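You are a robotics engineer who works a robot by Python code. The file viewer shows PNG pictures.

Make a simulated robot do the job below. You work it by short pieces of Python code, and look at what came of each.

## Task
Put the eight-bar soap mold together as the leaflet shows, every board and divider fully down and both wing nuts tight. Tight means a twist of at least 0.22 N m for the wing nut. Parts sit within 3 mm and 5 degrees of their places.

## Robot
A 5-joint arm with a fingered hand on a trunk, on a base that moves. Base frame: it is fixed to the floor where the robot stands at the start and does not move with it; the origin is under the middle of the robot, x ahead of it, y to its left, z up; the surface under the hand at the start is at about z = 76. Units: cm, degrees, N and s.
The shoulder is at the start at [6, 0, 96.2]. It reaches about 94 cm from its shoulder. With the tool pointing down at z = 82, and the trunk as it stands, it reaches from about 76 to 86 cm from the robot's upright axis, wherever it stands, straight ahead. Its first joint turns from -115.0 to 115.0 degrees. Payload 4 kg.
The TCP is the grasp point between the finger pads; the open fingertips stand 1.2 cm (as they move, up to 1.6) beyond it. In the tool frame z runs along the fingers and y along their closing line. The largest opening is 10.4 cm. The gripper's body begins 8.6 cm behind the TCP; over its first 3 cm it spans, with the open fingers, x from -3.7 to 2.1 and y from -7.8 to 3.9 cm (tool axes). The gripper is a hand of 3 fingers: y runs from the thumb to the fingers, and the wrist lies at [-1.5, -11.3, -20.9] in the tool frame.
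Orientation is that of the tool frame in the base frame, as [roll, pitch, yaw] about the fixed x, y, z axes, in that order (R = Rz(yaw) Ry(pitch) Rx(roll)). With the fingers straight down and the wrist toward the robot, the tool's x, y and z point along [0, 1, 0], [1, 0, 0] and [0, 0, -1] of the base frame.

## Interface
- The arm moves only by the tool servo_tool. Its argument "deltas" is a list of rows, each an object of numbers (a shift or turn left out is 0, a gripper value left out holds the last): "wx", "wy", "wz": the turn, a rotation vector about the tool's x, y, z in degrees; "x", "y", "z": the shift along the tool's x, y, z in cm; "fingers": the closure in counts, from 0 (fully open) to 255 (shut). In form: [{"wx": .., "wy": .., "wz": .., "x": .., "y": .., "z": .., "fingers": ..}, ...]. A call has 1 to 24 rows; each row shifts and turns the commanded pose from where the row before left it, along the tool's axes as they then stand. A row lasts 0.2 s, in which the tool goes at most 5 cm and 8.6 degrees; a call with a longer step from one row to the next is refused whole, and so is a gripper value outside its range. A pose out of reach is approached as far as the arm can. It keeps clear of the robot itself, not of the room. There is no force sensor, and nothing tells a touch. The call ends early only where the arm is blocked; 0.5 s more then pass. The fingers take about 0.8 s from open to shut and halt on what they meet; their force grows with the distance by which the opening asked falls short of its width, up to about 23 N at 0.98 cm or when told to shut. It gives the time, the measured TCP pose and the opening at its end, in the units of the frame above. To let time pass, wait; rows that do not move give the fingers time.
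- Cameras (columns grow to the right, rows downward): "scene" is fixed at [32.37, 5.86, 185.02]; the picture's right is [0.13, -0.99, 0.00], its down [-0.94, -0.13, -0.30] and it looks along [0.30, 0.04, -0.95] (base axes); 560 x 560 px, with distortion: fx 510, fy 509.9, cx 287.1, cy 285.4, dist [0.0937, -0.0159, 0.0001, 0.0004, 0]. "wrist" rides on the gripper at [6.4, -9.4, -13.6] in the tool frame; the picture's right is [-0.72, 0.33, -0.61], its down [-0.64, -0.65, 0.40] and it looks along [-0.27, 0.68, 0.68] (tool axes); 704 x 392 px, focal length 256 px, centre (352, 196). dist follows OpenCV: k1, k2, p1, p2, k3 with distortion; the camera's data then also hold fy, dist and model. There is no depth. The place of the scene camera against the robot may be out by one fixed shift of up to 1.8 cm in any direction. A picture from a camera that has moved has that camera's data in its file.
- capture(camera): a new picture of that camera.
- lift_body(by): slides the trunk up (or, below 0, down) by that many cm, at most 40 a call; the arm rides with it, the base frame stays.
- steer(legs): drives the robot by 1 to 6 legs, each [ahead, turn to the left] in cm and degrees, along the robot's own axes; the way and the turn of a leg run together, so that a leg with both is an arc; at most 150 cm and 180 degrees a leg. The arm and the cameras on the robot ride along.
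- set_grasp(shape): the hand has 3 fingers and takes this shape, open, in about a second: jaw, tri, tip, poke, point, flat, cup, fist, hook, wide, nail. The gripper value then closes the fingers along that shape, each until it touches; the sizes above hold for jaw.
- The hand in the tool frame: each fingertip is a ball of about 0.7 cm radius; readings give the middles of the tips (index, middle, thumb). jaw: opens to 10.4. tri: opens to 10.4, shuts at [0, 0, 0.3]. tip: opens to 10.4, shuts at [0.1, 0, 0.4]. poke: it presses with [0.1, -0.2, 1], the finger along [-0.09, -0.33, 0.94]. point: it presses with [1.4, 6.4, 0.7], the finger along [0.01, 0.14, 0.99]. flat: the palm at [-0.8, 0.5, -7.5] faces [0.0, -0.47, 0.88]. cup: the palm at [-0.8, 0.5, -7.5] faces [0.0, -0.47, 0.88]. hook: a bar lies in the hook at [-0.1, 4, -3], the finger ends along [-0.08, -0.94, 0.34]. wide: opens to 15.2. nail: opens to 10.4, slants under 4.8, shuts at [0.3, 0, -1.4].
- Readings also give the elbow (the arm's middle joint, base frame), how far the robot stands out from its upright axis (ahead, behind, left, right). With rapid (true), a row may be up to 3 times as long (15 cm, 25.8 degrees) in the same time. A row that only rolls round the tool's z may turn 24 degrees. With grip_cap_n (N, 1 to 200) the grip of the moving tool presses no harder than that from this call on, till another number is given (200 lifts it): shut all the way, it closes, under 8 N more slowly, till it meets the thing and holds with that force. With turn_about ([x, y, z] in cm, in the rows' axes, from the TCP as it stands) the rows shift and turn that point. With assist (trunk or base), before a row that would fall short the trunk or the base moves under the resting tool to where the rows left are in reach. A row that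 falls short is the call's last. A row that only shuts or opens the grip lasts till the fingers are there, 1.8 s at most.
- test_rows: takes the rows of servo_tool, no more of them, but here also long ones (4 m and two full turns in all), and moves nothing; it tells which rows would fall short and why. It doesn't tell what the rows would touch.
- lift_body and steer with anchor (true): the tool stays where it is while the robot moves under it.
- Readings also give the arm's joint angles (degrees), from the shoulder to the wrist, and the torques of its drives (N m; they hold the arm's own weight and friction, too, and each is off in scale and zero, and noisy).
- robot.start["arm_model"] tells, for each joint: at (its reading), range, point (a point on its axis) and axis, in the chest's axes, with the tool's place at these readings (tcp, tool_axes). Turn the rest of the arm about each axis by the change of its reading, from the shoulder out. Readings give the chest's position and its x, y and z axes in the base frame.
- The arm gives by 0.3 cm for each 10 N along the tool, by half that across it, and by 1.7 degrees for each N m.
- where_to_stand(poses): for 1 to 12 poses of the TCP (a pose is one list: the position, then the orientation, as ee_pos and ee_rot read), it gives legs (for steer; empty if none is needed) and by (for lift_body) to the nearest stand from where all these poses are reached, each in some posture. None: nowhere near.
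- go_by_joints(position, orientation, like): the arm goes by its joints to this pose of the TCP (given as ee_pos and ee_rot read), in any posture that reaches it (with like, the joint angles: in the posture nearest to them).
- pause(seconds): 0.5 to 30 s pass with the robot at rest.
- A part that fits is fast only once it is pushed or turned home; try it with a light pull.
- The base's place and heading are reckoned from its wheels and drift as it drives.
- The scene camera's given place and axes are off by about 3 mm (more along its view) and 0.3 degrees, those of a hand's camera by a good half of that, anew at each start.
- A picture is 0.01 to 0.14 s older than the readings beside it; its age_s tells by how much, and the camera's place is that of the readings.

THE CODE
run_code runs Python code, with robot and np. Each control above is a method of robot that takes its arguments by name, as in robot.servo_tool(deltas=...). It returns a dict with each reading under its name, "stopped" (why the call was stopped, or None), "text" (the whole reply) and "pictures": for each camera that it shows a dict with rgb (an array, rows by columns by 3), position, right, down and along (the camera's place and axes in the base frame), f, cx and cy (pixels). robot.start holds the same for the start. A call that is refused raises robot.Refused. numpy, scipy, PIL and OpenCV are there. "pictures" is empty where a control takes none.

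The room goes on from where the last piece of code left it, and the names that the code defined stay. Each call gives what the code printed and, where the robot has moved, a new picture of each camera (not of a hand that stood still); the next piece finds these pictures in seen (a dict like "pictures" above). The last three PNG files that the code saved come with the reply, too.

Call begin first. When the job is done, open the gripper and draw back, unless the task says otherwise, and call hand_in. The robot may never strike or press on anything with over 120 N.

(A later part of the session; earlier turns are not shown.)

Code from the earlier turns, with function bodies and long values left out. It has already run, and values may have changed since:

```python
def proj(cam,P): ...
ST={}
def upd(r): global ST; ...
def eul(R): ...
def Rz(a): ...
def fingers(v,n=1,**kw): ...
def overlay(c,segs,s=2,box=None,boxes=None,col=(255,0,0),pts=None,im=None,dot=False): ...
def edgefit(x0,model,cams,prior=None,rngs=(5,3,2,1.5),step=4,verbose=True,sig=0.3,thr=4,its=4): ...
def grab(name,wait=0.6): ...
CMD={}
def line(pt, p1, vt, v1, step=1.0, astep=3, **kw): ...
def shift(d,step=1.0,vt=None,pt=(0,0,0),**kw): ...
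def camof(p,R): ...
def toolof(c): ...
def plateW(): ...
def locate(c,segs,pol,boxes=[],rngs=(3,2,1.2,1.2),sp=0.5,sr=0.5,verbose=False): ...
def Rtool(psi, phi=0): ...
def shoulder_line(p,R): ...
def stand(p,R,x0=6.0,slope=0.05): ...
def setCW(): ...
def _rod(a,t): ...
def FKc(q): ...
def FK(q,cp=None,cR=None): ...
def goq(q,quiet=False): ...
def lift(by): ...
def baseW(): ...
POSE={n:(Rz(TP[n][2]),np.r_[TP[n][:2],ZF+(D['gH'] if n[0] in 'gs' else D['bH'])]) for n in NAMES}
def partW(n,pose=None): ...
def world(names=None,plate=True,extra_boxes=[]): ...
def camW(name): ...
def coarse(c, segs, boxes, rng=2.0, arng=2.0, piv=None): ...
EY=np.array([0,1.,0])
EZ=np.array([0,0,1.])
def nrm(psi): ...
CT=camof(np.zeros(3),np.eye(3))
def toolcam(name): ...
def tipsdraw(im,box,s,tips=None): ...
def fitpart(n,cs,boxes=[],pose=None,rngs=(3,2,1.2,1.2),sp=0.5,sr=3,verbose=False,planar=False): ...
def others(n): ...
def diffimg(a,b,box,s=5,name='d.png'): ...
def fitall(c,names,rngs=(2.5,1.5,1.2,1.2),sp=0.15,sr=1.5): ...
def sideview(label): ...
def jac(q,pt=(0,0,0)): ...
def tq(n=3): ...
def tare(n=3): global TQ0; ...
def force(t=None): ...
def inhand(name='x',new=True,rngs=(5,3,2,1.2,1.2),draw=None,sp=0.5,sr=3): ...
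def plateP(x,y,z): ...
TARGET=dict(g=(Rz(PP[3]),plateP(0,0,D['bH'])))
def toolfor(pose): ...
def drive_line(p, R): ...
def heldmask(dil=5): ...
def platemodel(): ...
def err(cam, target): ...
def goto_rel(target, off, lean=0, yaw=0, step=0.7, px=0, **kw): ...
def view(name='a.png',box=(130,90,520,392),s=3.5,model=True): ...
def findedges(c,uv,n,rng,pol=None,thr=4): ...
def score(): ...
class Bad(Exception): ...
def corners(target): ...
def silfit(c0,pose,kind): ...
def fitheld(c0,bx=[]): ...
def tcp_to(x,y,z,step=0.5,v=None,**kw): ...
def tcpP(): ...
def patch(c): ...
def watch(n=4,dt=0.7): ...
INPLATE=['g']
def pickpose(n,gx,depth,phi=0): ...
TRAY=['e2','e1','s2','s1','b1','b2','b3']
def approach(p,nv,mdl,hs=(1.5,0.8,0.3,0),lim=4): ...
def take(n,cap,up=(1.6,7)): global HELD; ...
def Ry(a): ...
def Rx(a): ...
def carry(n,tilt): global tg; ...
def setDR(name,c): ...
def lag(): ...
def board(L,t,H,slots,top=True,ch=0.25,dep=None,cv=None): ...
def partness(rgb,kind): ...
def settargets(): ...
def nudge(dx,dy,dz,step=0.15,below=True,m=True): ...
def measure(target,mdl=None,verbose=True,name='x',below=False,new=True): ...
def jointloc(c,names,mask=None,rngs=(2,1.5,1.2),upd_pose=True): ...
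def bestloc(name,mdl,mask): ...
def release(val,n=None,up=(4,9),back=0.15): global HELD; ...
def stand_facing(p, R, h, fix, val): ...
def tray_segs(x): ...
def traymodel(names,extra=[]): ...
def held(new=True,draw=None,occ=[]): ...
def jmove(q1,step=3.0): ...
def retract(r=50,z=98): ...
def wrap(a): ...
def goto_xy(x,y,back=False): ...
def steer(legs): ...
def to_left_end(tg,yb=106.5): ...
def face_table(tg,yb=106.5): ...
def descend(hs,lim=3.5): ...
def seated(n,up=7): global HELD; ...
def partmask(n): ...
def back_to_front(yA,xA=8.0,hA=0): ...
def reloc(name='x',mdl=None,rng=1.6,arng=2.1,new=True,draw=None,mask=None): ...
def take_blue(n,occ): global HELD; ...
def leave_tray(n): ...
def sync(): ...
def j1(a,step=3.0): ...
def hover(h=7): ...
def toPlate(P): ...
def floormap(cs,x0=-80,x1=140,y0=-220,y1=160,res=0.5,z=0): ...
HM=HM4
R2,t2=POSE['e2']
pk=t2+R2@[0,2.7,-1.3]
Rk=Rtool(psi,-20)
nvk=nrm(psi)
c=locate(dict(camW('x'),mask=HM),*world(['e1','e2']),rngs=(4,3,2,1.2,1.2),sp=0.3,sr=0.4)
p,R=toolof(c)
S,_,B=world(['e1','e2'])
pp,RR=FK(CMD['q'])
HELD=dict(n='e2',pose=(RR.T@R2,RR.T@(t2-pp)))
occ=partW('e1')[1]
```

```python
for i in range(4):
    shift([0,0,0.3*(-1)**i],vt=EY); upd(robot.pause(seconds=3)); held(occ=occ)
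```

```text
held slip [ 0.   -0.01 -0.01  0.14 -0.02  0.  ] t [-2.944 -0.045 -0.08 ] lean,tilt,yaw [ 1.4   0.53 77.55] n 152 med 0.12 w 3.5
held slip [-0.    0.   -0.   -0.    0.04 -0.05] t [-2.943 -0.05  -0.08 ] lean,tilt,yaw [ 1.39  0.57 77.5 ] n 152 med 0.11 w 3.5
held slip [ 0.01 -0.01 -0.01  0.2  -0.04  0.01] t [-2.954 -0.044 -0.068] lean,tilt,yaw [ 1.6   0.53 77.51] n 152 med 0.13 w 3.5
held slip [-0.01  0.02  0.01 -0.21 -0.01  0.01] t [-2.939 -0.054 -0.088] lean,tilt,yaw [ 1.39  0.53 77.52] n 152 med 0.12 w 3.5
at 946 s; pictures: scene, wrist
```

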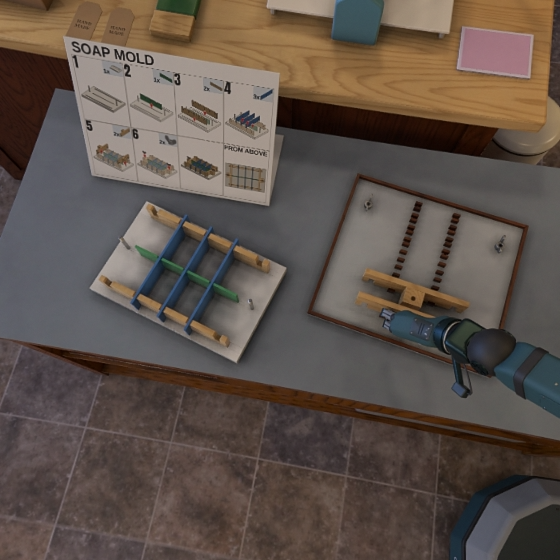

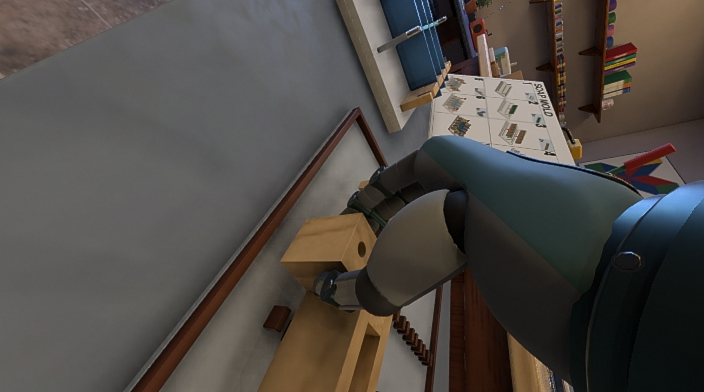

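```python
tg=TARGET['e2']; shift([0,0,8],vt=EY,step=1); del POSE['e2']; TRAY.remove('e2')
retract(); held(); b,h=baseW(); steer([[2.0-b[0],0]]); j1(0); held(); steer([[0,45]]); j1(45); steer([[0,87.3-baseW()[1]]]); j1(90); held()
b,h=baseW(); steer([[(22-b[1])/np.sin(np.radians(h)),0]]); held()
c=reloc(new=False,mdl=platemodel(),mask=heldmask(),rng=3,arng=2.8,draw='a.png')
b,h=baseW(); print('clearance at the corner',47.5-(b[0]+(75-b[1])/np.tan(np.radians(h))))
print([stand_facing(*toolfor(tg),0,1,yb) for yb in (94,96,98,100)])
```

```text
held slip [ 0.   -0.04 -0.07  1.71 -0.09  0.05] t [-2.951 -0.054 -0.008] lean,tilt,yaw [ 3.1   0.43 77.79] n 152 med 0.12 w 3.48
base [  2.    -75.805] 0.29 odo says [  2.273 -76.027] t 953.4
held slip [-0.   -0.07 -0.08  1.77  0.09  0.11] t [-2.985 -0.058  0.091] lean,tilt,yaw [ 5.06  0.66 24.71] n 154 med 0.14 w 3.48
base [  2.    -75.805] 45.29 odo says [  2.    -75.805] t 962.9
base [  2.    -75.805] 87.3 odo says [  2.    -75.805] t 970.5
held slip [ 0.08 -0.16 -0.21  4.09  0.36  1.1 ] t [-3.043  0.021  0.346] lean,tilt,yaw [ 9.18  0.77 22.98] n 159 med 0.12 w 3.28
base [ 6.612 22.   ] 87.3 odo says [ 6.668 21.456] t 981.6
held slip [-0.03 -0.07 -0.04 -0.52 -0.16 -1.83] t [-3.085 -0.013  0.418] lean,tilt,yaw [ 8.64  0.9  21.15] n 136 med 0.15 w 3.16
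reloc coarse [0.5 0.7 0.2] dp [-0.344 -0.673  0.023] drot [0.016 0.038 0.009] n 1332 med 0.218 base [ 6.269 21.319] 87.31 DRz 0.06
clearance at the corner 38.708517218150696
[(array([25.528, 94.   ]), np.float64(51.62139475190756)), (array([23.871, 96.   ]), np.float64(54.21858714941315)), (array([22.214, 98.   ]), np.float64(56.815779546918755)), (array([ 20.557, 100.   ]), np.float64(59.41297194442435))]
at 982 s; pictures: scene, wrist, a.png
```

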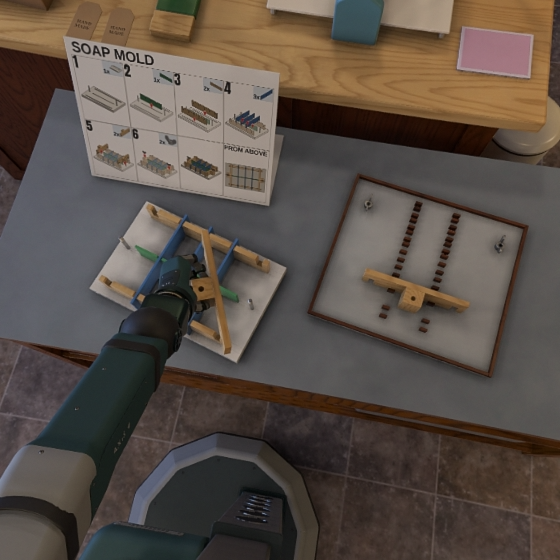

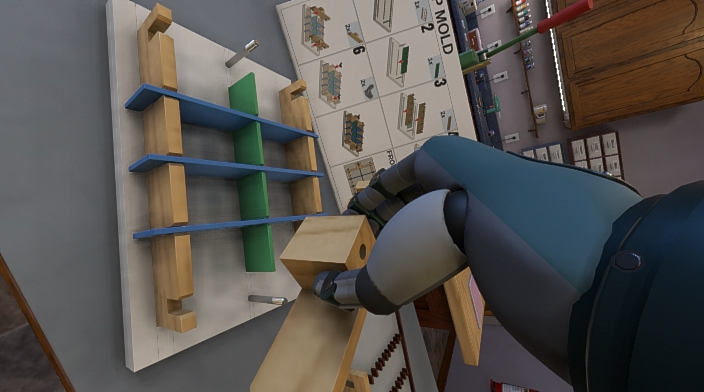

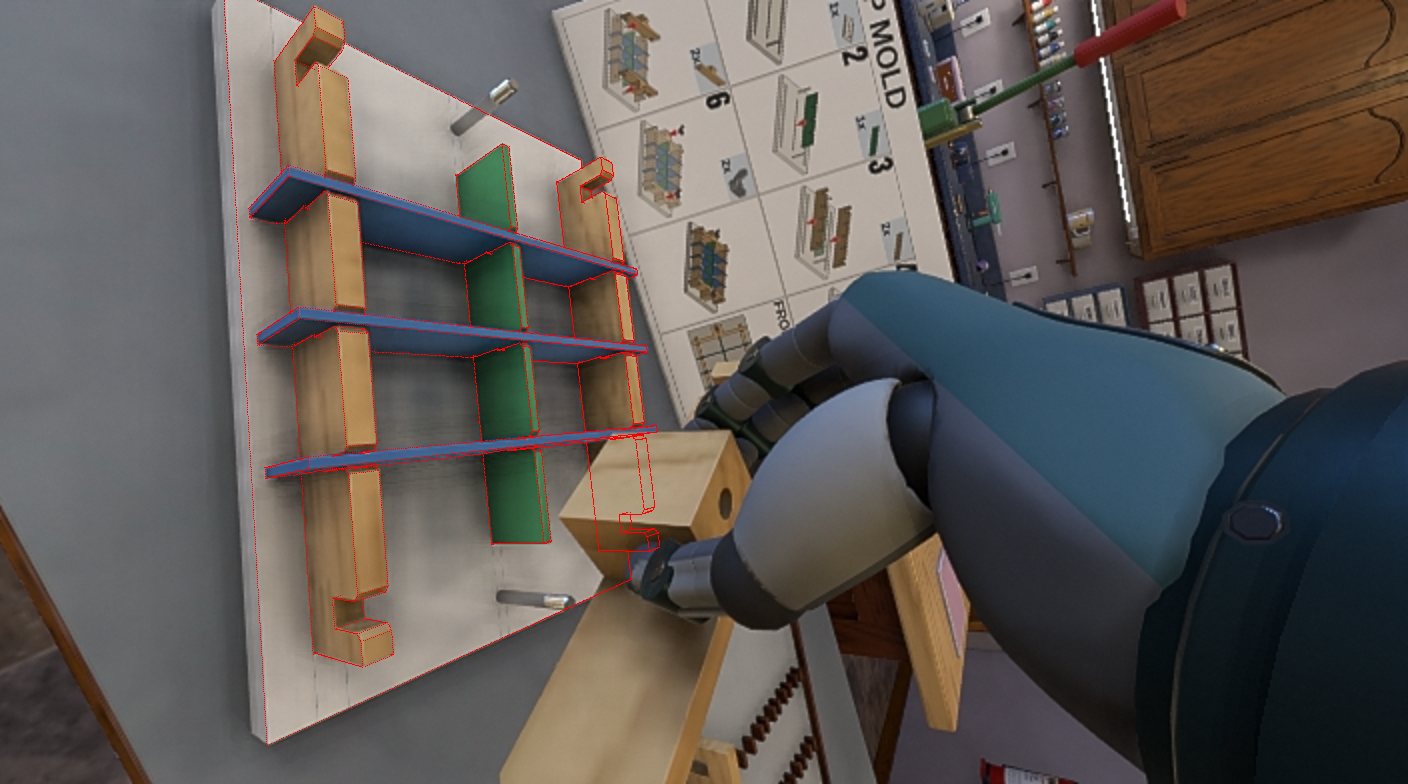

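```python
Rh,th=HELD['pose']; print(ST['tips'],ST['w']); print([(Rh.T@(np.array(t)-th)).round(2) for t in ST['tips']])
s,b=partW('e2',HELD['pose']); overlay(toolcam('x'),s,5,box=(230,150,430,392),boxes=b,dot=True,pts=proj(CT,np.array(ST['tips']))).save('a.png'); print(CMD['q'],CMD['p'])
```

```text
[[ 0.47  2.08  0.35]
 [-1.1   2.09  0.32]
 [-0.01 -2.88  0.31]] 3.16
[array([ 2.06,  3.18, -1.63]), array([ 2.08,  1.82, -0.84]), array([-2.89,  2.7 , -1.42])]
[ 89.9   7.8   0.  124.3   0.    6.5 -31.4] [56.324 24.511 97.896]
at 982 s; pictures: a.png
```

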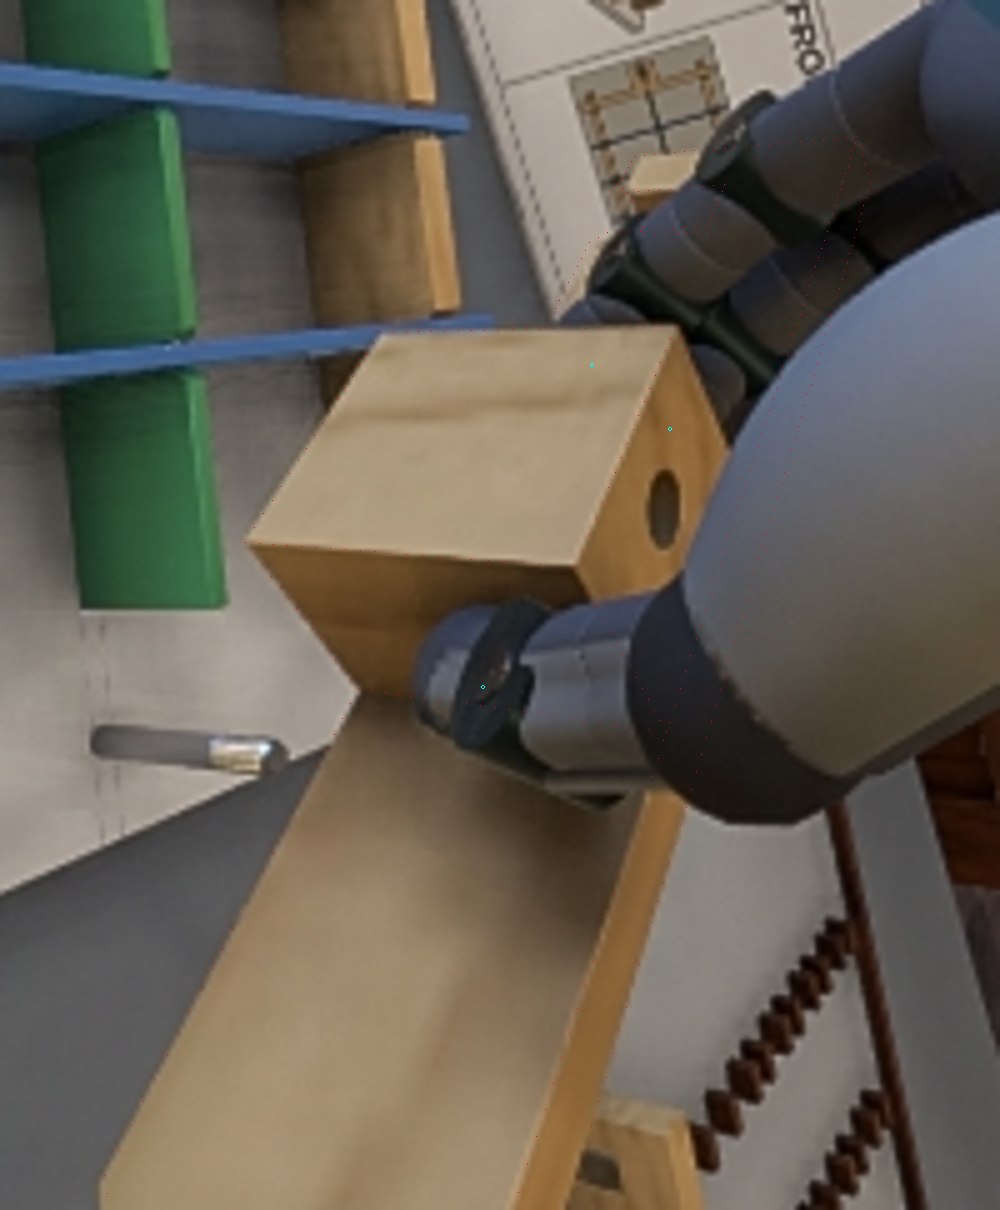

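```python
steer([[38,0]]); held(draw='a.png'); Rh,th=HELD['pose']; print([(Rh.T@(np.array(t)-th)).round(2) for t in ST['tips']])
c=reloc(new=False,mdl=platemodel(),mask=heldmask(),rng=1.2,arng=0.7)
```

```text
base [ 8.053 59.277] 87.31 odo says [ 7.932 59.131] t 984.7
held slip [ 0.03 -0.04  0.01  0.51  0.43  0.63] t [-3.126  0.018  0.435] lean,tilt,yaw [ 9.16  1.22 21.84] n 128 med 0.15 w 3.15
[array([ 2.15,  3.22, -1.86]), array([ 2.15,  1.8 , -0.98]), array([-2.8 ,  2.7 , -1.45])]
Traceback (most recent call last):
  File "code121", line 2, in <module>
    c=reloc(new=False,mdl=platemodel(),mask=heldmask(),rng=1.2,arng=0.7)
  File "code88", line 15, in reloc
    if len(r)<200 or np.median(np.abs(r))>0.3: overlay(c,segs,2,boxes=boxes).save('bad.png'); raise Bad('reloc %d %.2f'%(len(r),np.median(np.abs(r))))
                                                                                              ^^^^^^^^^^^^^^^^^^^^^^^^^^^^^^^^^^^^^^^^^^^^^^^^^^^^^^^^
Bad: reloc 109 0.11
at 985 s; pictures: scene, wrist, a.png, bad.png
```

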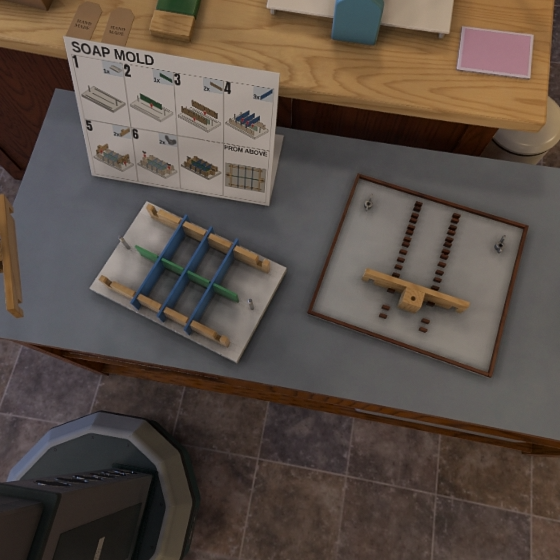

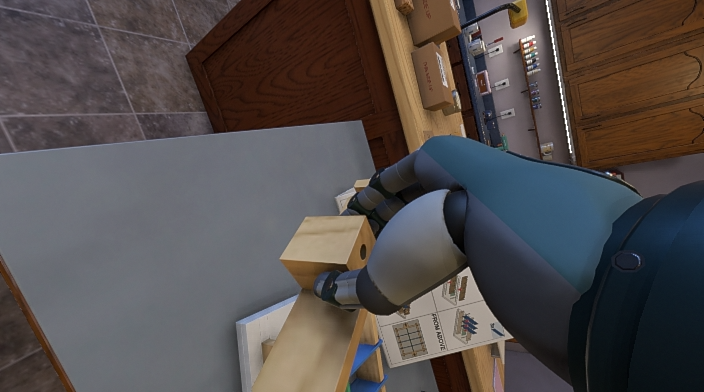

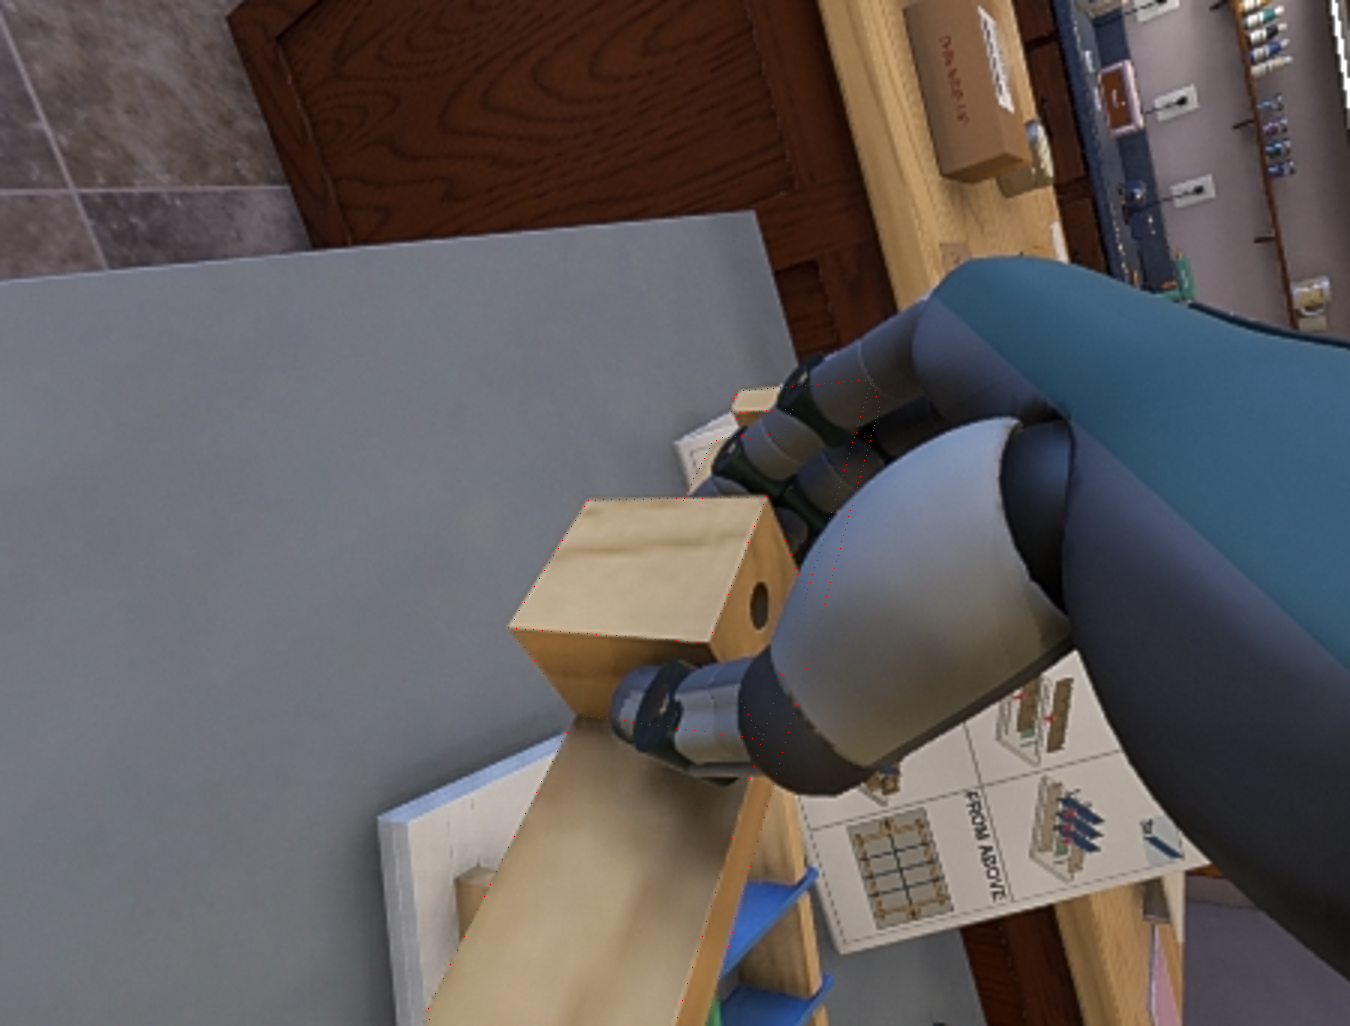

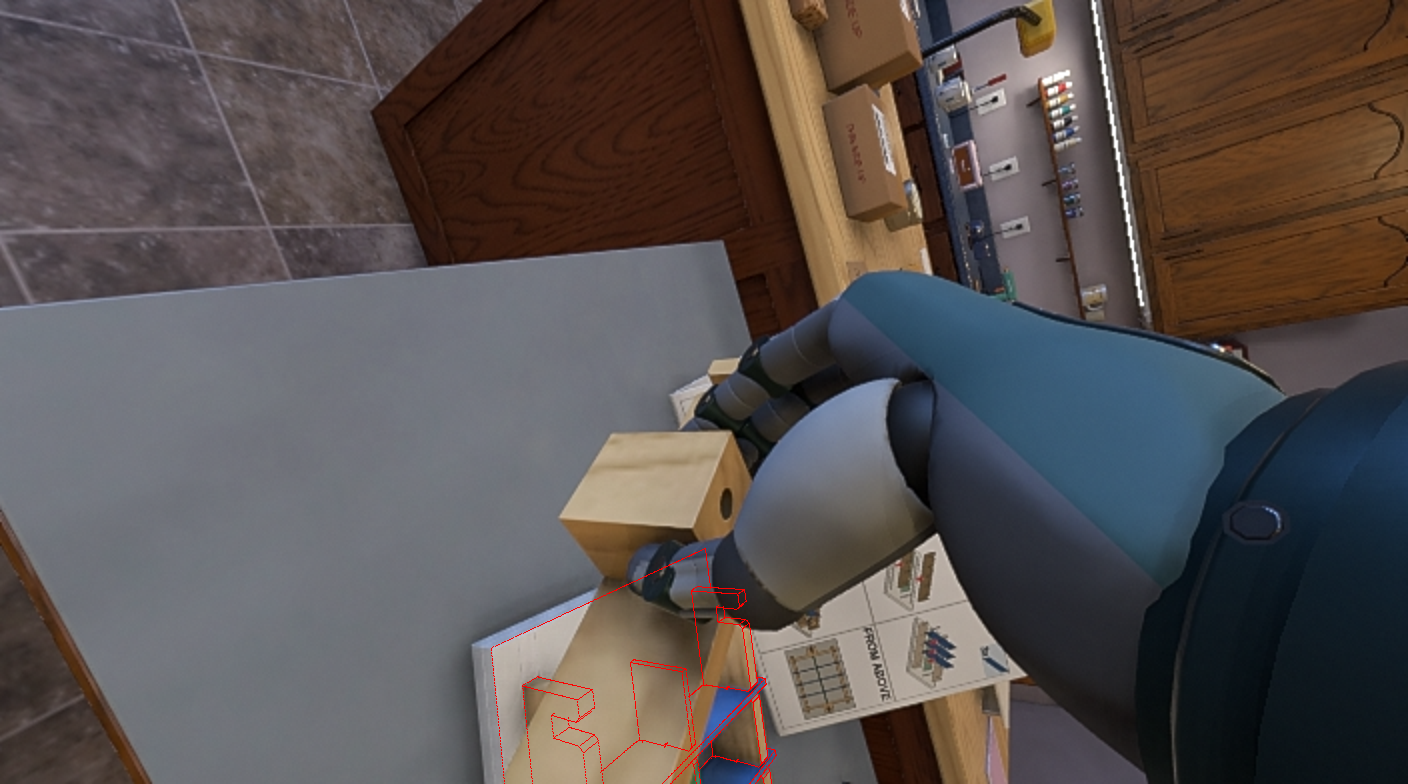

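```python
def level_to(P,step=1.0):
    Rh,th=HELD['pose']; return line(th+Rh@[0,1,-5],P,Rh[:,2],EZ,step=step,astep=1.5)
level_to([63,63.5,76.35+4]); held(); Rh,th=HELD['pose']; print([(Rh.T@(np.array(t)-th)).round(2) for t in ST['tips']],CMD['q'])
level_to([63,63.5,76.35+1.0],0.5); held(); level_to([63,63.5,76.35+0.8],0.3); held(draw='a.png')
p,R=FK(CMD['q']); Rh,th=HELD['pose']; print([ (p+R@(th+Rh@np.array(v))).round(2) for v in ([11.1,0,-5],[-11.1,0,-5],[0,4,-5])])
```

```text
held slip [-0.02  0.02 -0.    0.2  -0.39  0.01] t [-3.107 -0.005  0.427] lean,tilt,yaw [ 0.2  -0.39 33.26] n 135 med 0.07 w 3.15
[array([ 2.16,  3.19, -1.88]), array([ 2.17,  1.77, -0.99]), array([-2.78,  2.68, -1.44])] [ 86.14   30.238   0.    124.389   0.    -21.457 -42.165]
held slip [-0.01  0.02 -0.    0.04  0.15 -0.02] t [-3.087 -0.017  0.421] lean,tilt,yaw [ 0.04  0.15 33.61] n 132 med 0.09 w 3.15
held slip [ 0.   -0.01 -0.    0.01  0.01  0.01] t [-3.089 -0.012  0.426] lean,tilt,yaw [ 0.01  0.01 33.56] n 132 med 0.08 w 3.15
[array([72.81, 68.8 , 77.14]), array([54.31, 56.53, 77.15]), array([61.35, 66.  , 77.15])]
at 993 s; pictures: scene, wrist, a.png
```

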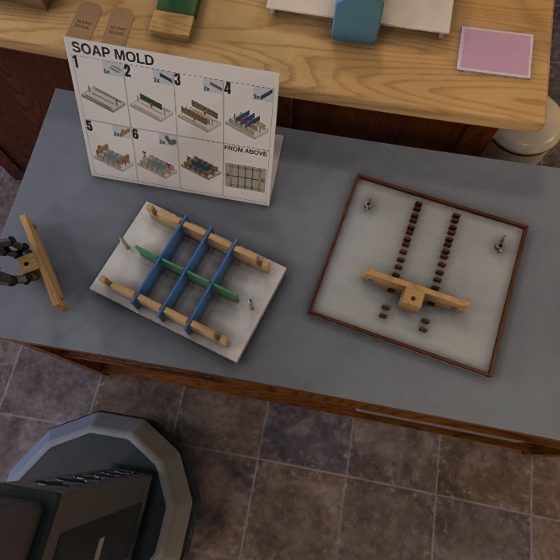

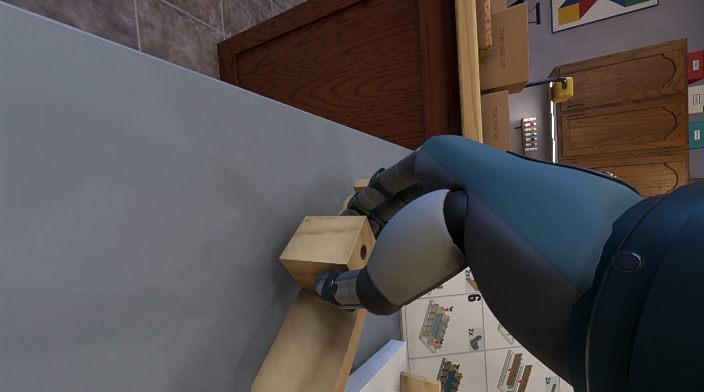

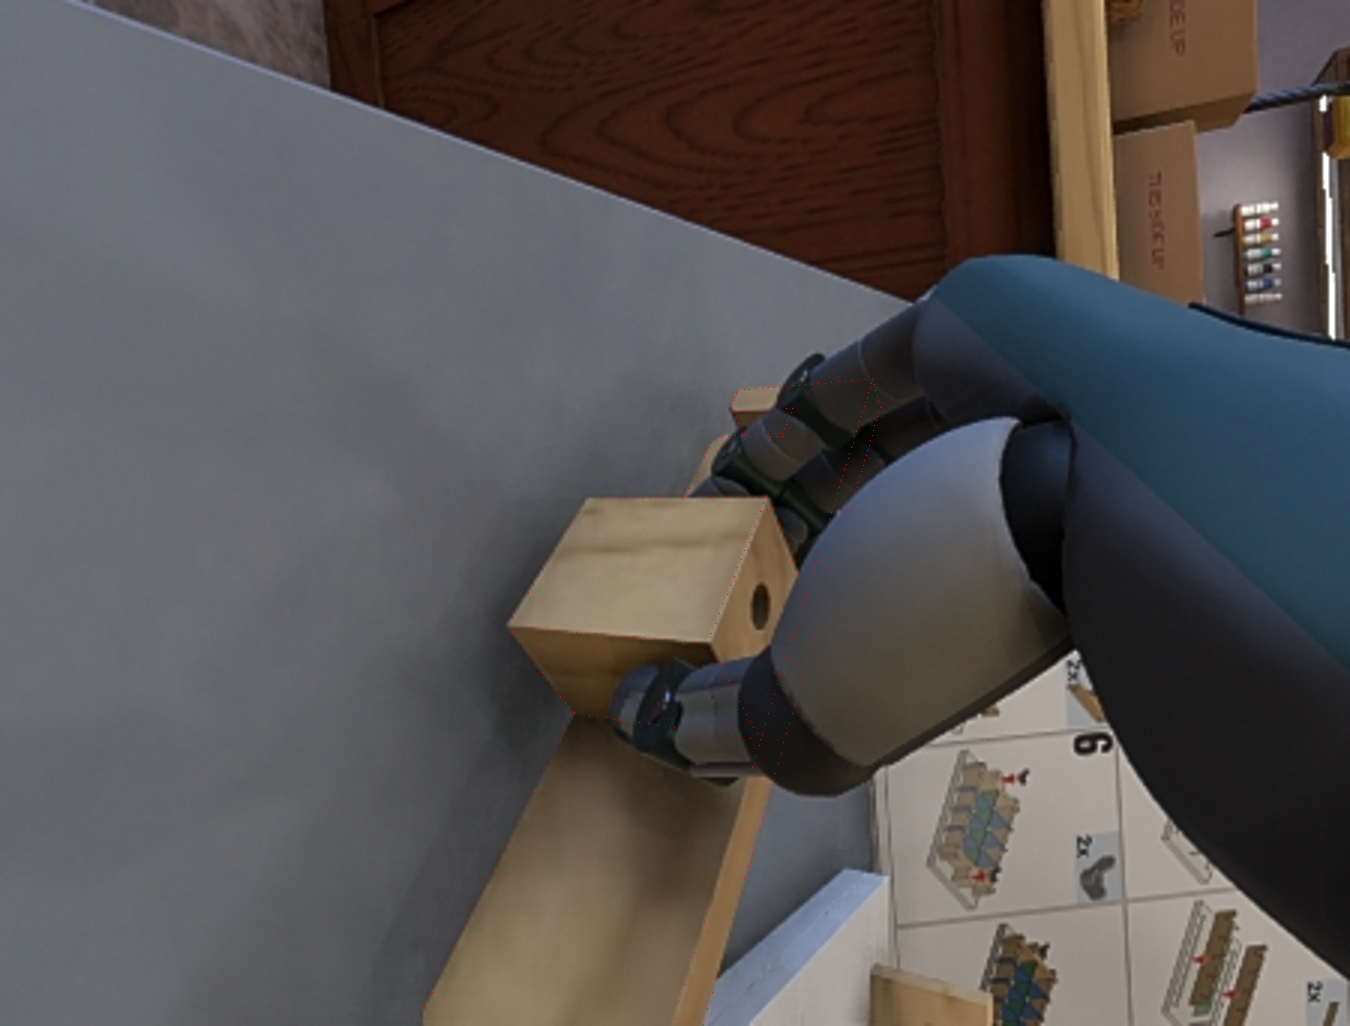

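```python
level_to([63,63.5,76.35+0.6],0.2); tare(2)
for h in (0.35,0.2,0.08,-0.04,-0.16,-0.28,-0.4):
    level_to([63,63.5,76.35+h],0.2); F=force(tq(1)); print(h,F)
    if F[2]>1.5: break
held(); p,R=FK(CMD['q']); Rh,th=HELD['pose']; Rb=R@Rh; tb=p+R@th; print(tb,eul(Rb))
assert F[2]>1.5
POSE['e2']=(Rz(eul(Rb)[2]),np.r_[tb[:2],81.35])
fingers(150,2,grip_cap_n=200); fingers(118,2); print(ST['w']); HELD={}
shift(Rb[:,1]*0.25+[0,0,0.3],vt=EY,step=0.3); shift([0,0,4],vt=EY,step=0.6); shift([0,0,6],vt=EY,step=1.5)
```

```text
0.35 [ 0.202  0.128 -0.302]
0.2 [ 0.329  0.04  -0.353]
0.08 [ 0.274  0.107 -0.301]
-0.04 [ 0.458  0.057 -0.457]
-0.16 [ 0.861  0.041 -0.996]
-0.28 [ 0.266  0.094 -0.369]
-0.4 [ 0.689  0.041 -0.66 ]
held slip [-0.   -0.   -0.07  0.21  0.01 -0.05] t [-3.059 -0.016  0.484] lean,tilt,yaw [ 0.21  0.01 33.52] n 131 med 0.09 w 3.17
[63.552 62.663 80.884] [ 0.21   0.012 33.516]
Traceback (most recent call last):
  File "code123", line 6, in <module>
    assert F[2]>1.5
           ^^^^^^^^
AssertionError
at 1002 s; pictures: scene, wrist
```

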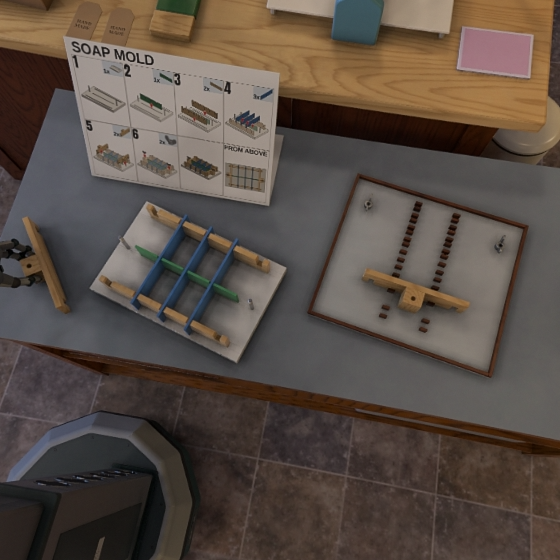

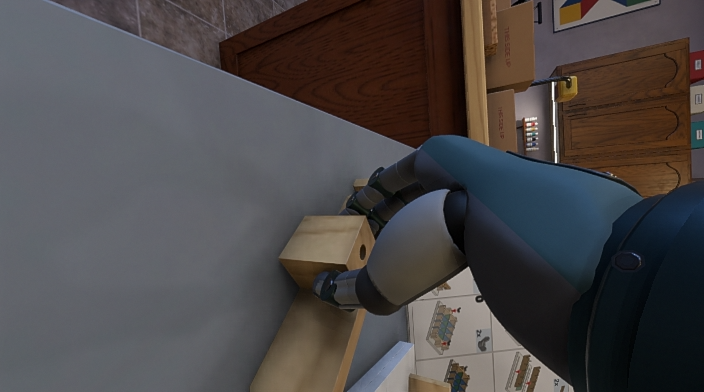

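```python
for i in range(7):
    shift([0,0,-0.12],vt=EY); F=force(tq(1)); p,R=FK(CMD['q']); print((p+R@HELD['pose'][1])[2]-5,F,ST['p'] if 'p' in ST else '')
    if F[2]>1.3: break
held(draw='a.png')
```

```text
75.76407451799261 [0.53  0.219 0.308] [62.52 68.4  79.72]
75.64407456752129 [0.346 0.209 3.327] [62.52 68.4  79.7 ]
held slip [-0.01  0.04  0.08 -0.72 -0.03  0.2 ] t [-3.06  -0.028  0.392] lean,tilt,yaw [-0.51 -0.02 33.72] n 131 med 0.13 w 3.16
at 1005 s; pictures: scene, wrist, a.png
```

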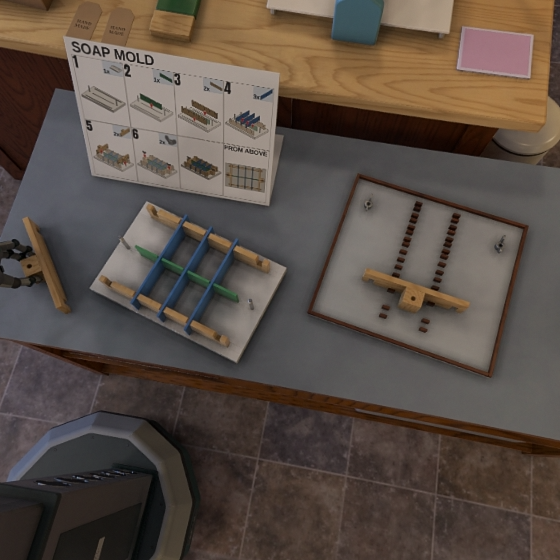

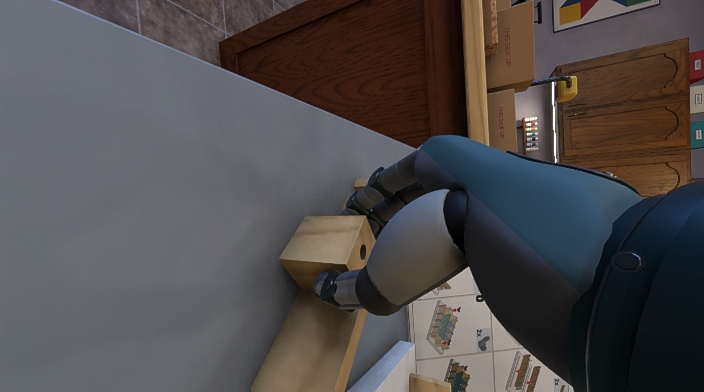

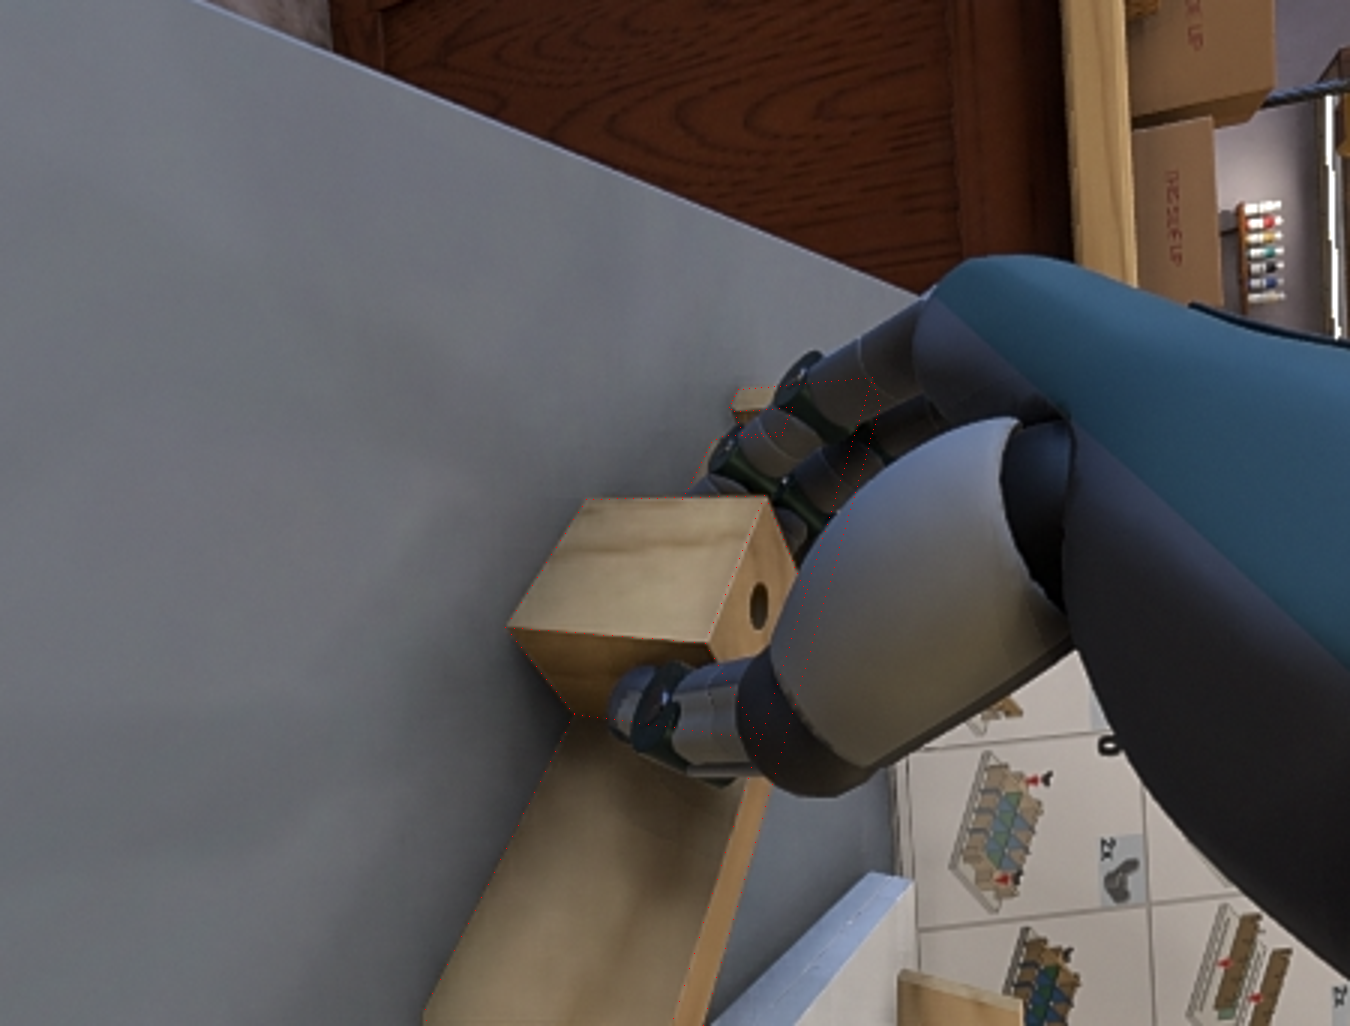

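```python
p,R=FK(CMD['q']); Rh,th=HELD['pose']; Rb=R@Rh; tb=p+R@th
POSE['e2']=(Rz(eul(Rb)[2]),np.r_[tb[:2],80.9]); shift([0,0,0.08],vt=EY)
fingers(150,2,grip_cap_n=200); fingers(118,2); print(ST['w']); HELD={}
shift(Rb[:,1]*0.25+[0,0,0.3],vt=EY,step=0.3); shift([0,0,4],vt=EY,step=0.6); shift([0,0,6],vt=EY,step=1.5)
retract(); grab('x'); c=camW('x'); S,_,B=world(INPLATE+['e2']); overlay(c,S,2,boxes=B).save('a.png')
R2,t2=POSE['e2']; psi=eul(R2)[2]-90
for phi in (5,9,13):
    p=t2+R2@[0,1.7,-0.9]; R=Rtool(psi,phi); Rh,th=R.T@R2,R.T@(t2-p); Rt=tg[0]@Rh.T; pt=tg[1]-Rt@th
    print(phi,stand_facing(p,R,-2.5,1,114),stand_facing(pt,Rt,-90,1,106.5))
```

```text
5.56
5 (array([ 11.833, 114.   ]), np.float64(59.38022313567867)) (array([ 79.381, 106.5  ]), np.float64(48.92478575431409))
9 (array([  2.799, 114.   ]), np.float64(65.36647852445904)) (array([ 73.933, 106.5  ]), np.float64(47.81713643162025))
13 (array([ -7.485, 114.   ]), np.float64(72.75114144222698)) (array([ 68.862, 106.5  ]), np.float64(47.12934042437435))
at 1013 s; pictures: scene, wrist, a.png
```

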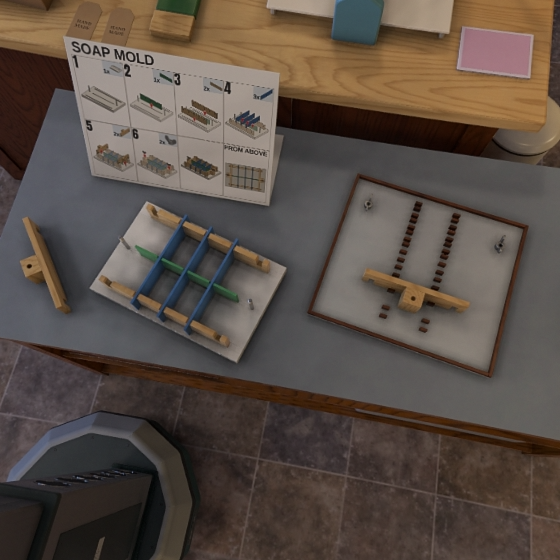

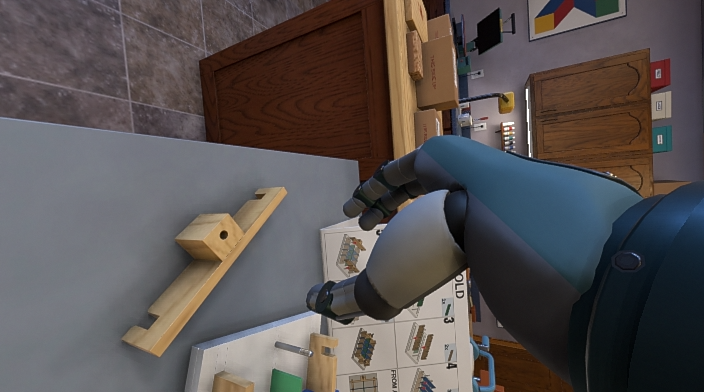

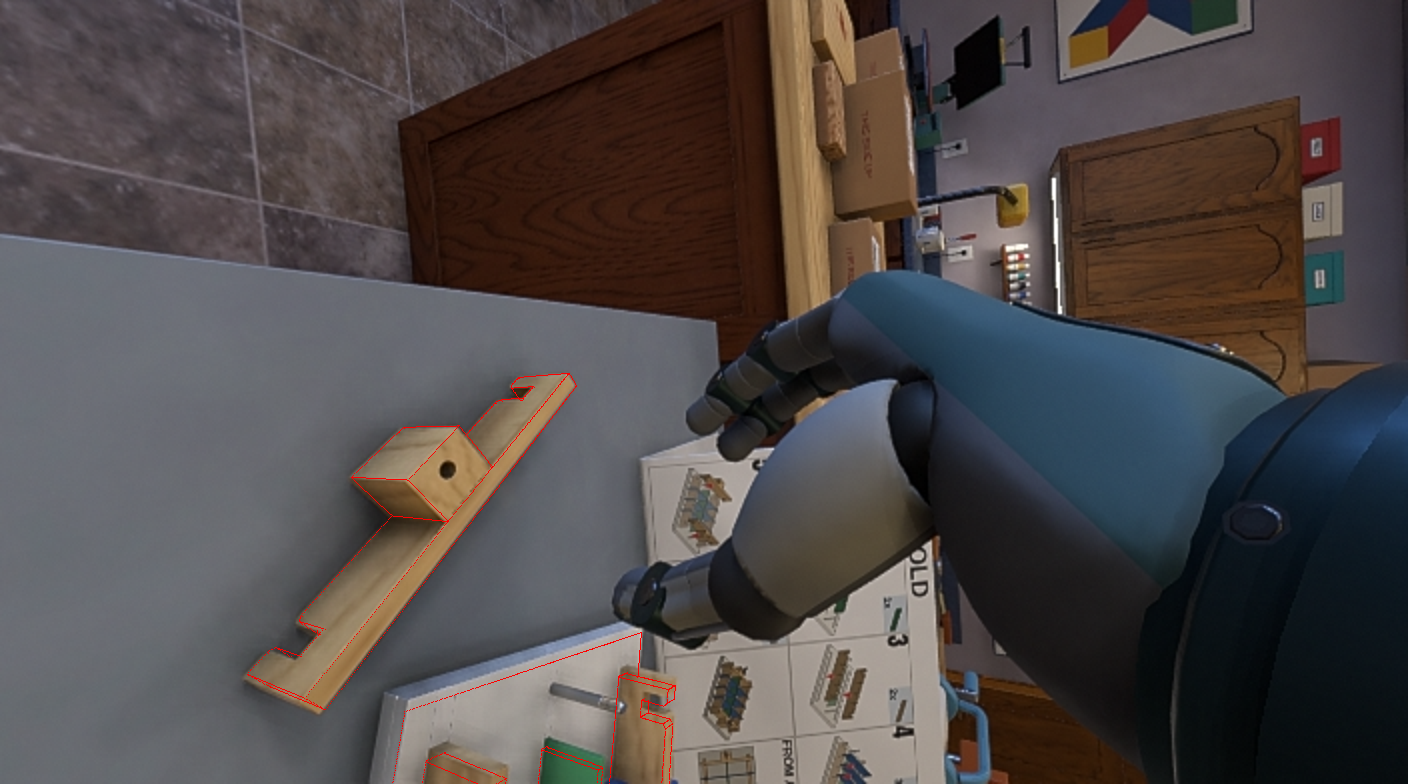

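```python
c=reloc(new=False,mdl=world(INPLATE+['e2']),rng=0.6,arng=0.7,mask=HM)
pk=t2+R2@[0,1.7,-0.9]; Rk=Rtool(psi,10); nvk=nrm(psi)
bA,r=stand_facing(pk,Rk,4.5,1,109); print(bA,r)
b,h=baseW(); steer([[(109.3-b[1])/np.sin(np.radians(h)),0]]); steer([[0,4.5-h]]); j1(48,4.2)
line([0,0,0],CMD['p']+[4,-4,-3],EY,nvk,step=1.5); grab('x'); c=camW('x'); S,_,B=world(INPLATE+['e2']); overlay(c,S,2,boxes=B).save('a.png'); print(drive_line(pk,Rk))
```

```text
reloc coarse [-0.1  0.1  0.9] dp [ 0.328 -0.103  0.071] drot [ 0.022  0.348 -0.044] n 351 med 0.161 base [ 8.376 59.213] 87.26 DRz 0.22
[  4.894 109.   ] 60.850425583265434
base [ 10.769 109.3  ] 87.26 odo says [ 11.092 109.895] t 1016.4
base [ 10.769 109.3  ] 4.5 odo says [ 10.77 109.34] t 1020.2
(np.float64(-5.733310755982436), np.float64(60.6319626376386))
at 1028 s; pictures: scene, wrist, a.png
```

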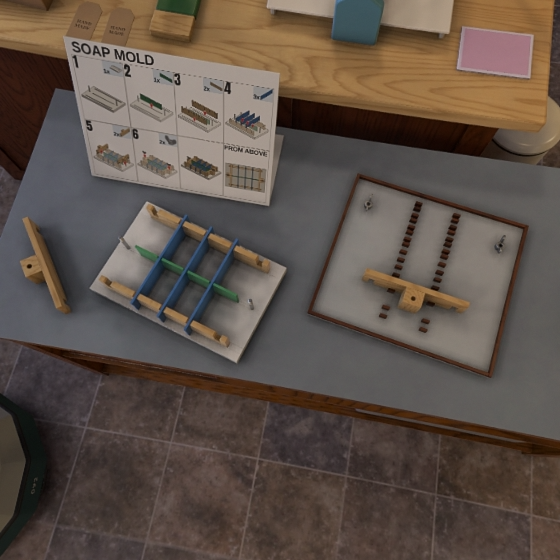

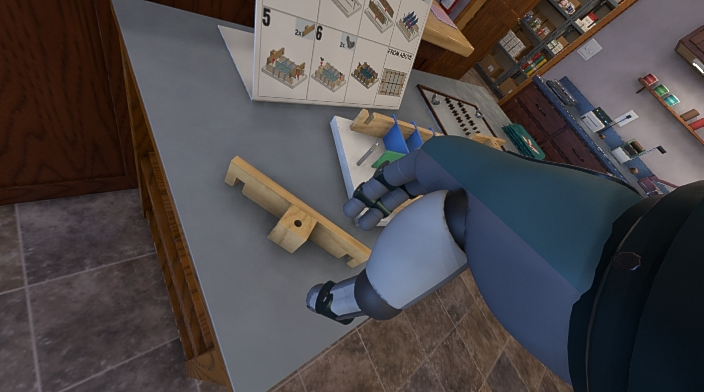

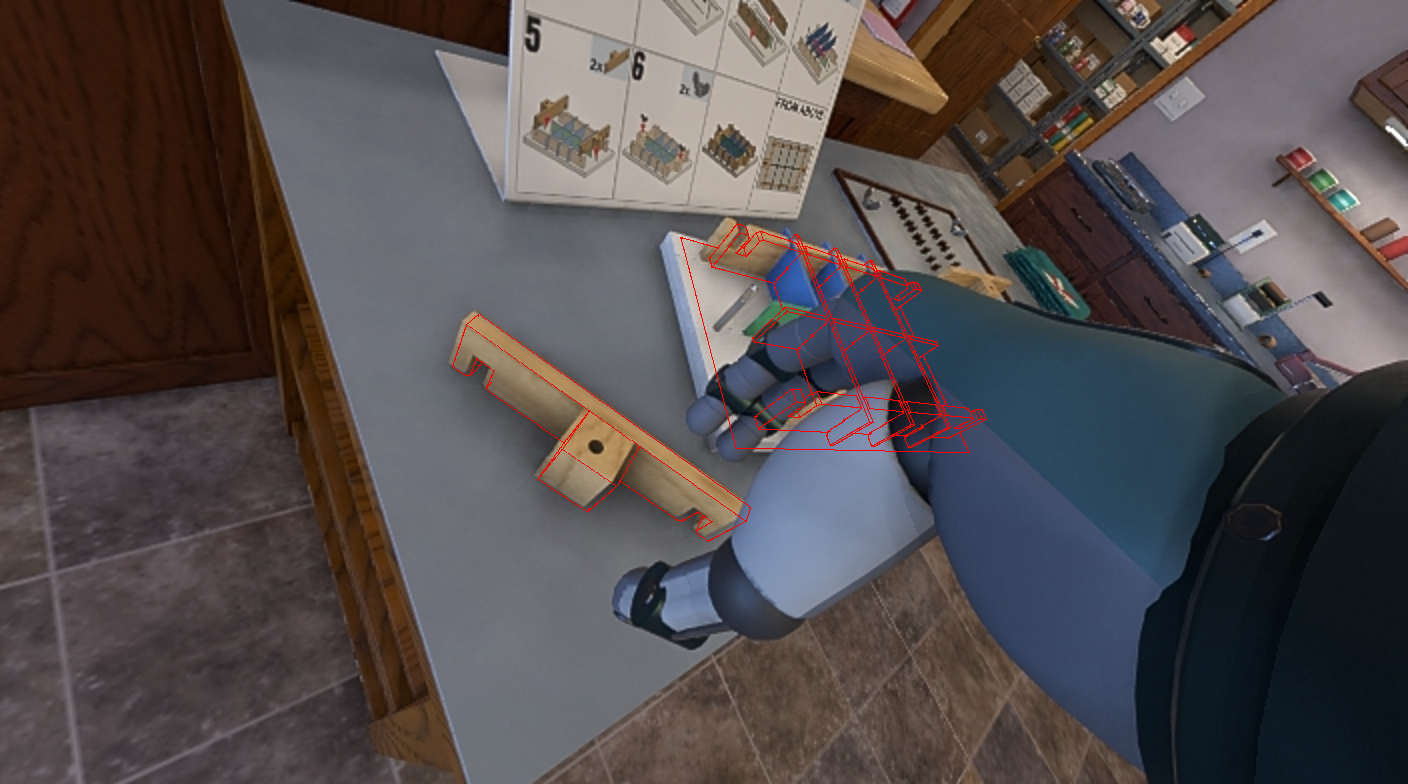

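```python
steer([[-5.7,0]]); line([0,0,0],[58,50,97],EY,nrm(-60),step=1.5); print(CMD['q'])
c=reloc(name='e_2',mdl=platemodel(),rng=2.0,arng=1.4,mask=HM); 
pose,x=fitpart('e2',[dict(c,kind='e',mask=HM)],rngs=(12,8,5,3,2,1.2,1.2),sp=1.5,sr=3,planar=False); print(x,pose[1],eul(pose[0]),len(edgefit.rs[0]),np.median(np.abs(edgefit.rs[0])))
S,_,B=platemodel(); s,b=partW('e2',pose); overlay(c,np.concatenate([S,s]),2,boxes=B+b).save('a.png')
```

```text
base [  5.087 108.853] 4.5 odo says [  4.977 108.883] t 1029.3
[57.677 51.463  0.    54.978  0.    36.249  8.549]
reloc coarse [1.15 0.8  0.7 ] dp [-0.741 -0.752  0.177] drot [-0.109 -0.033 -0.316] n 512 med 0.14 base [  4.671 108.392] 4.18 DRz 0.02
[-0.524 -0.356 -0.631 -1.74  -7.767  0.195] [63.278 62.106 80.269] [-1.764 -7.763 34.031] 362 0.12381752988846417
at 1033 s; pictures: scene, wrist, a.png
```

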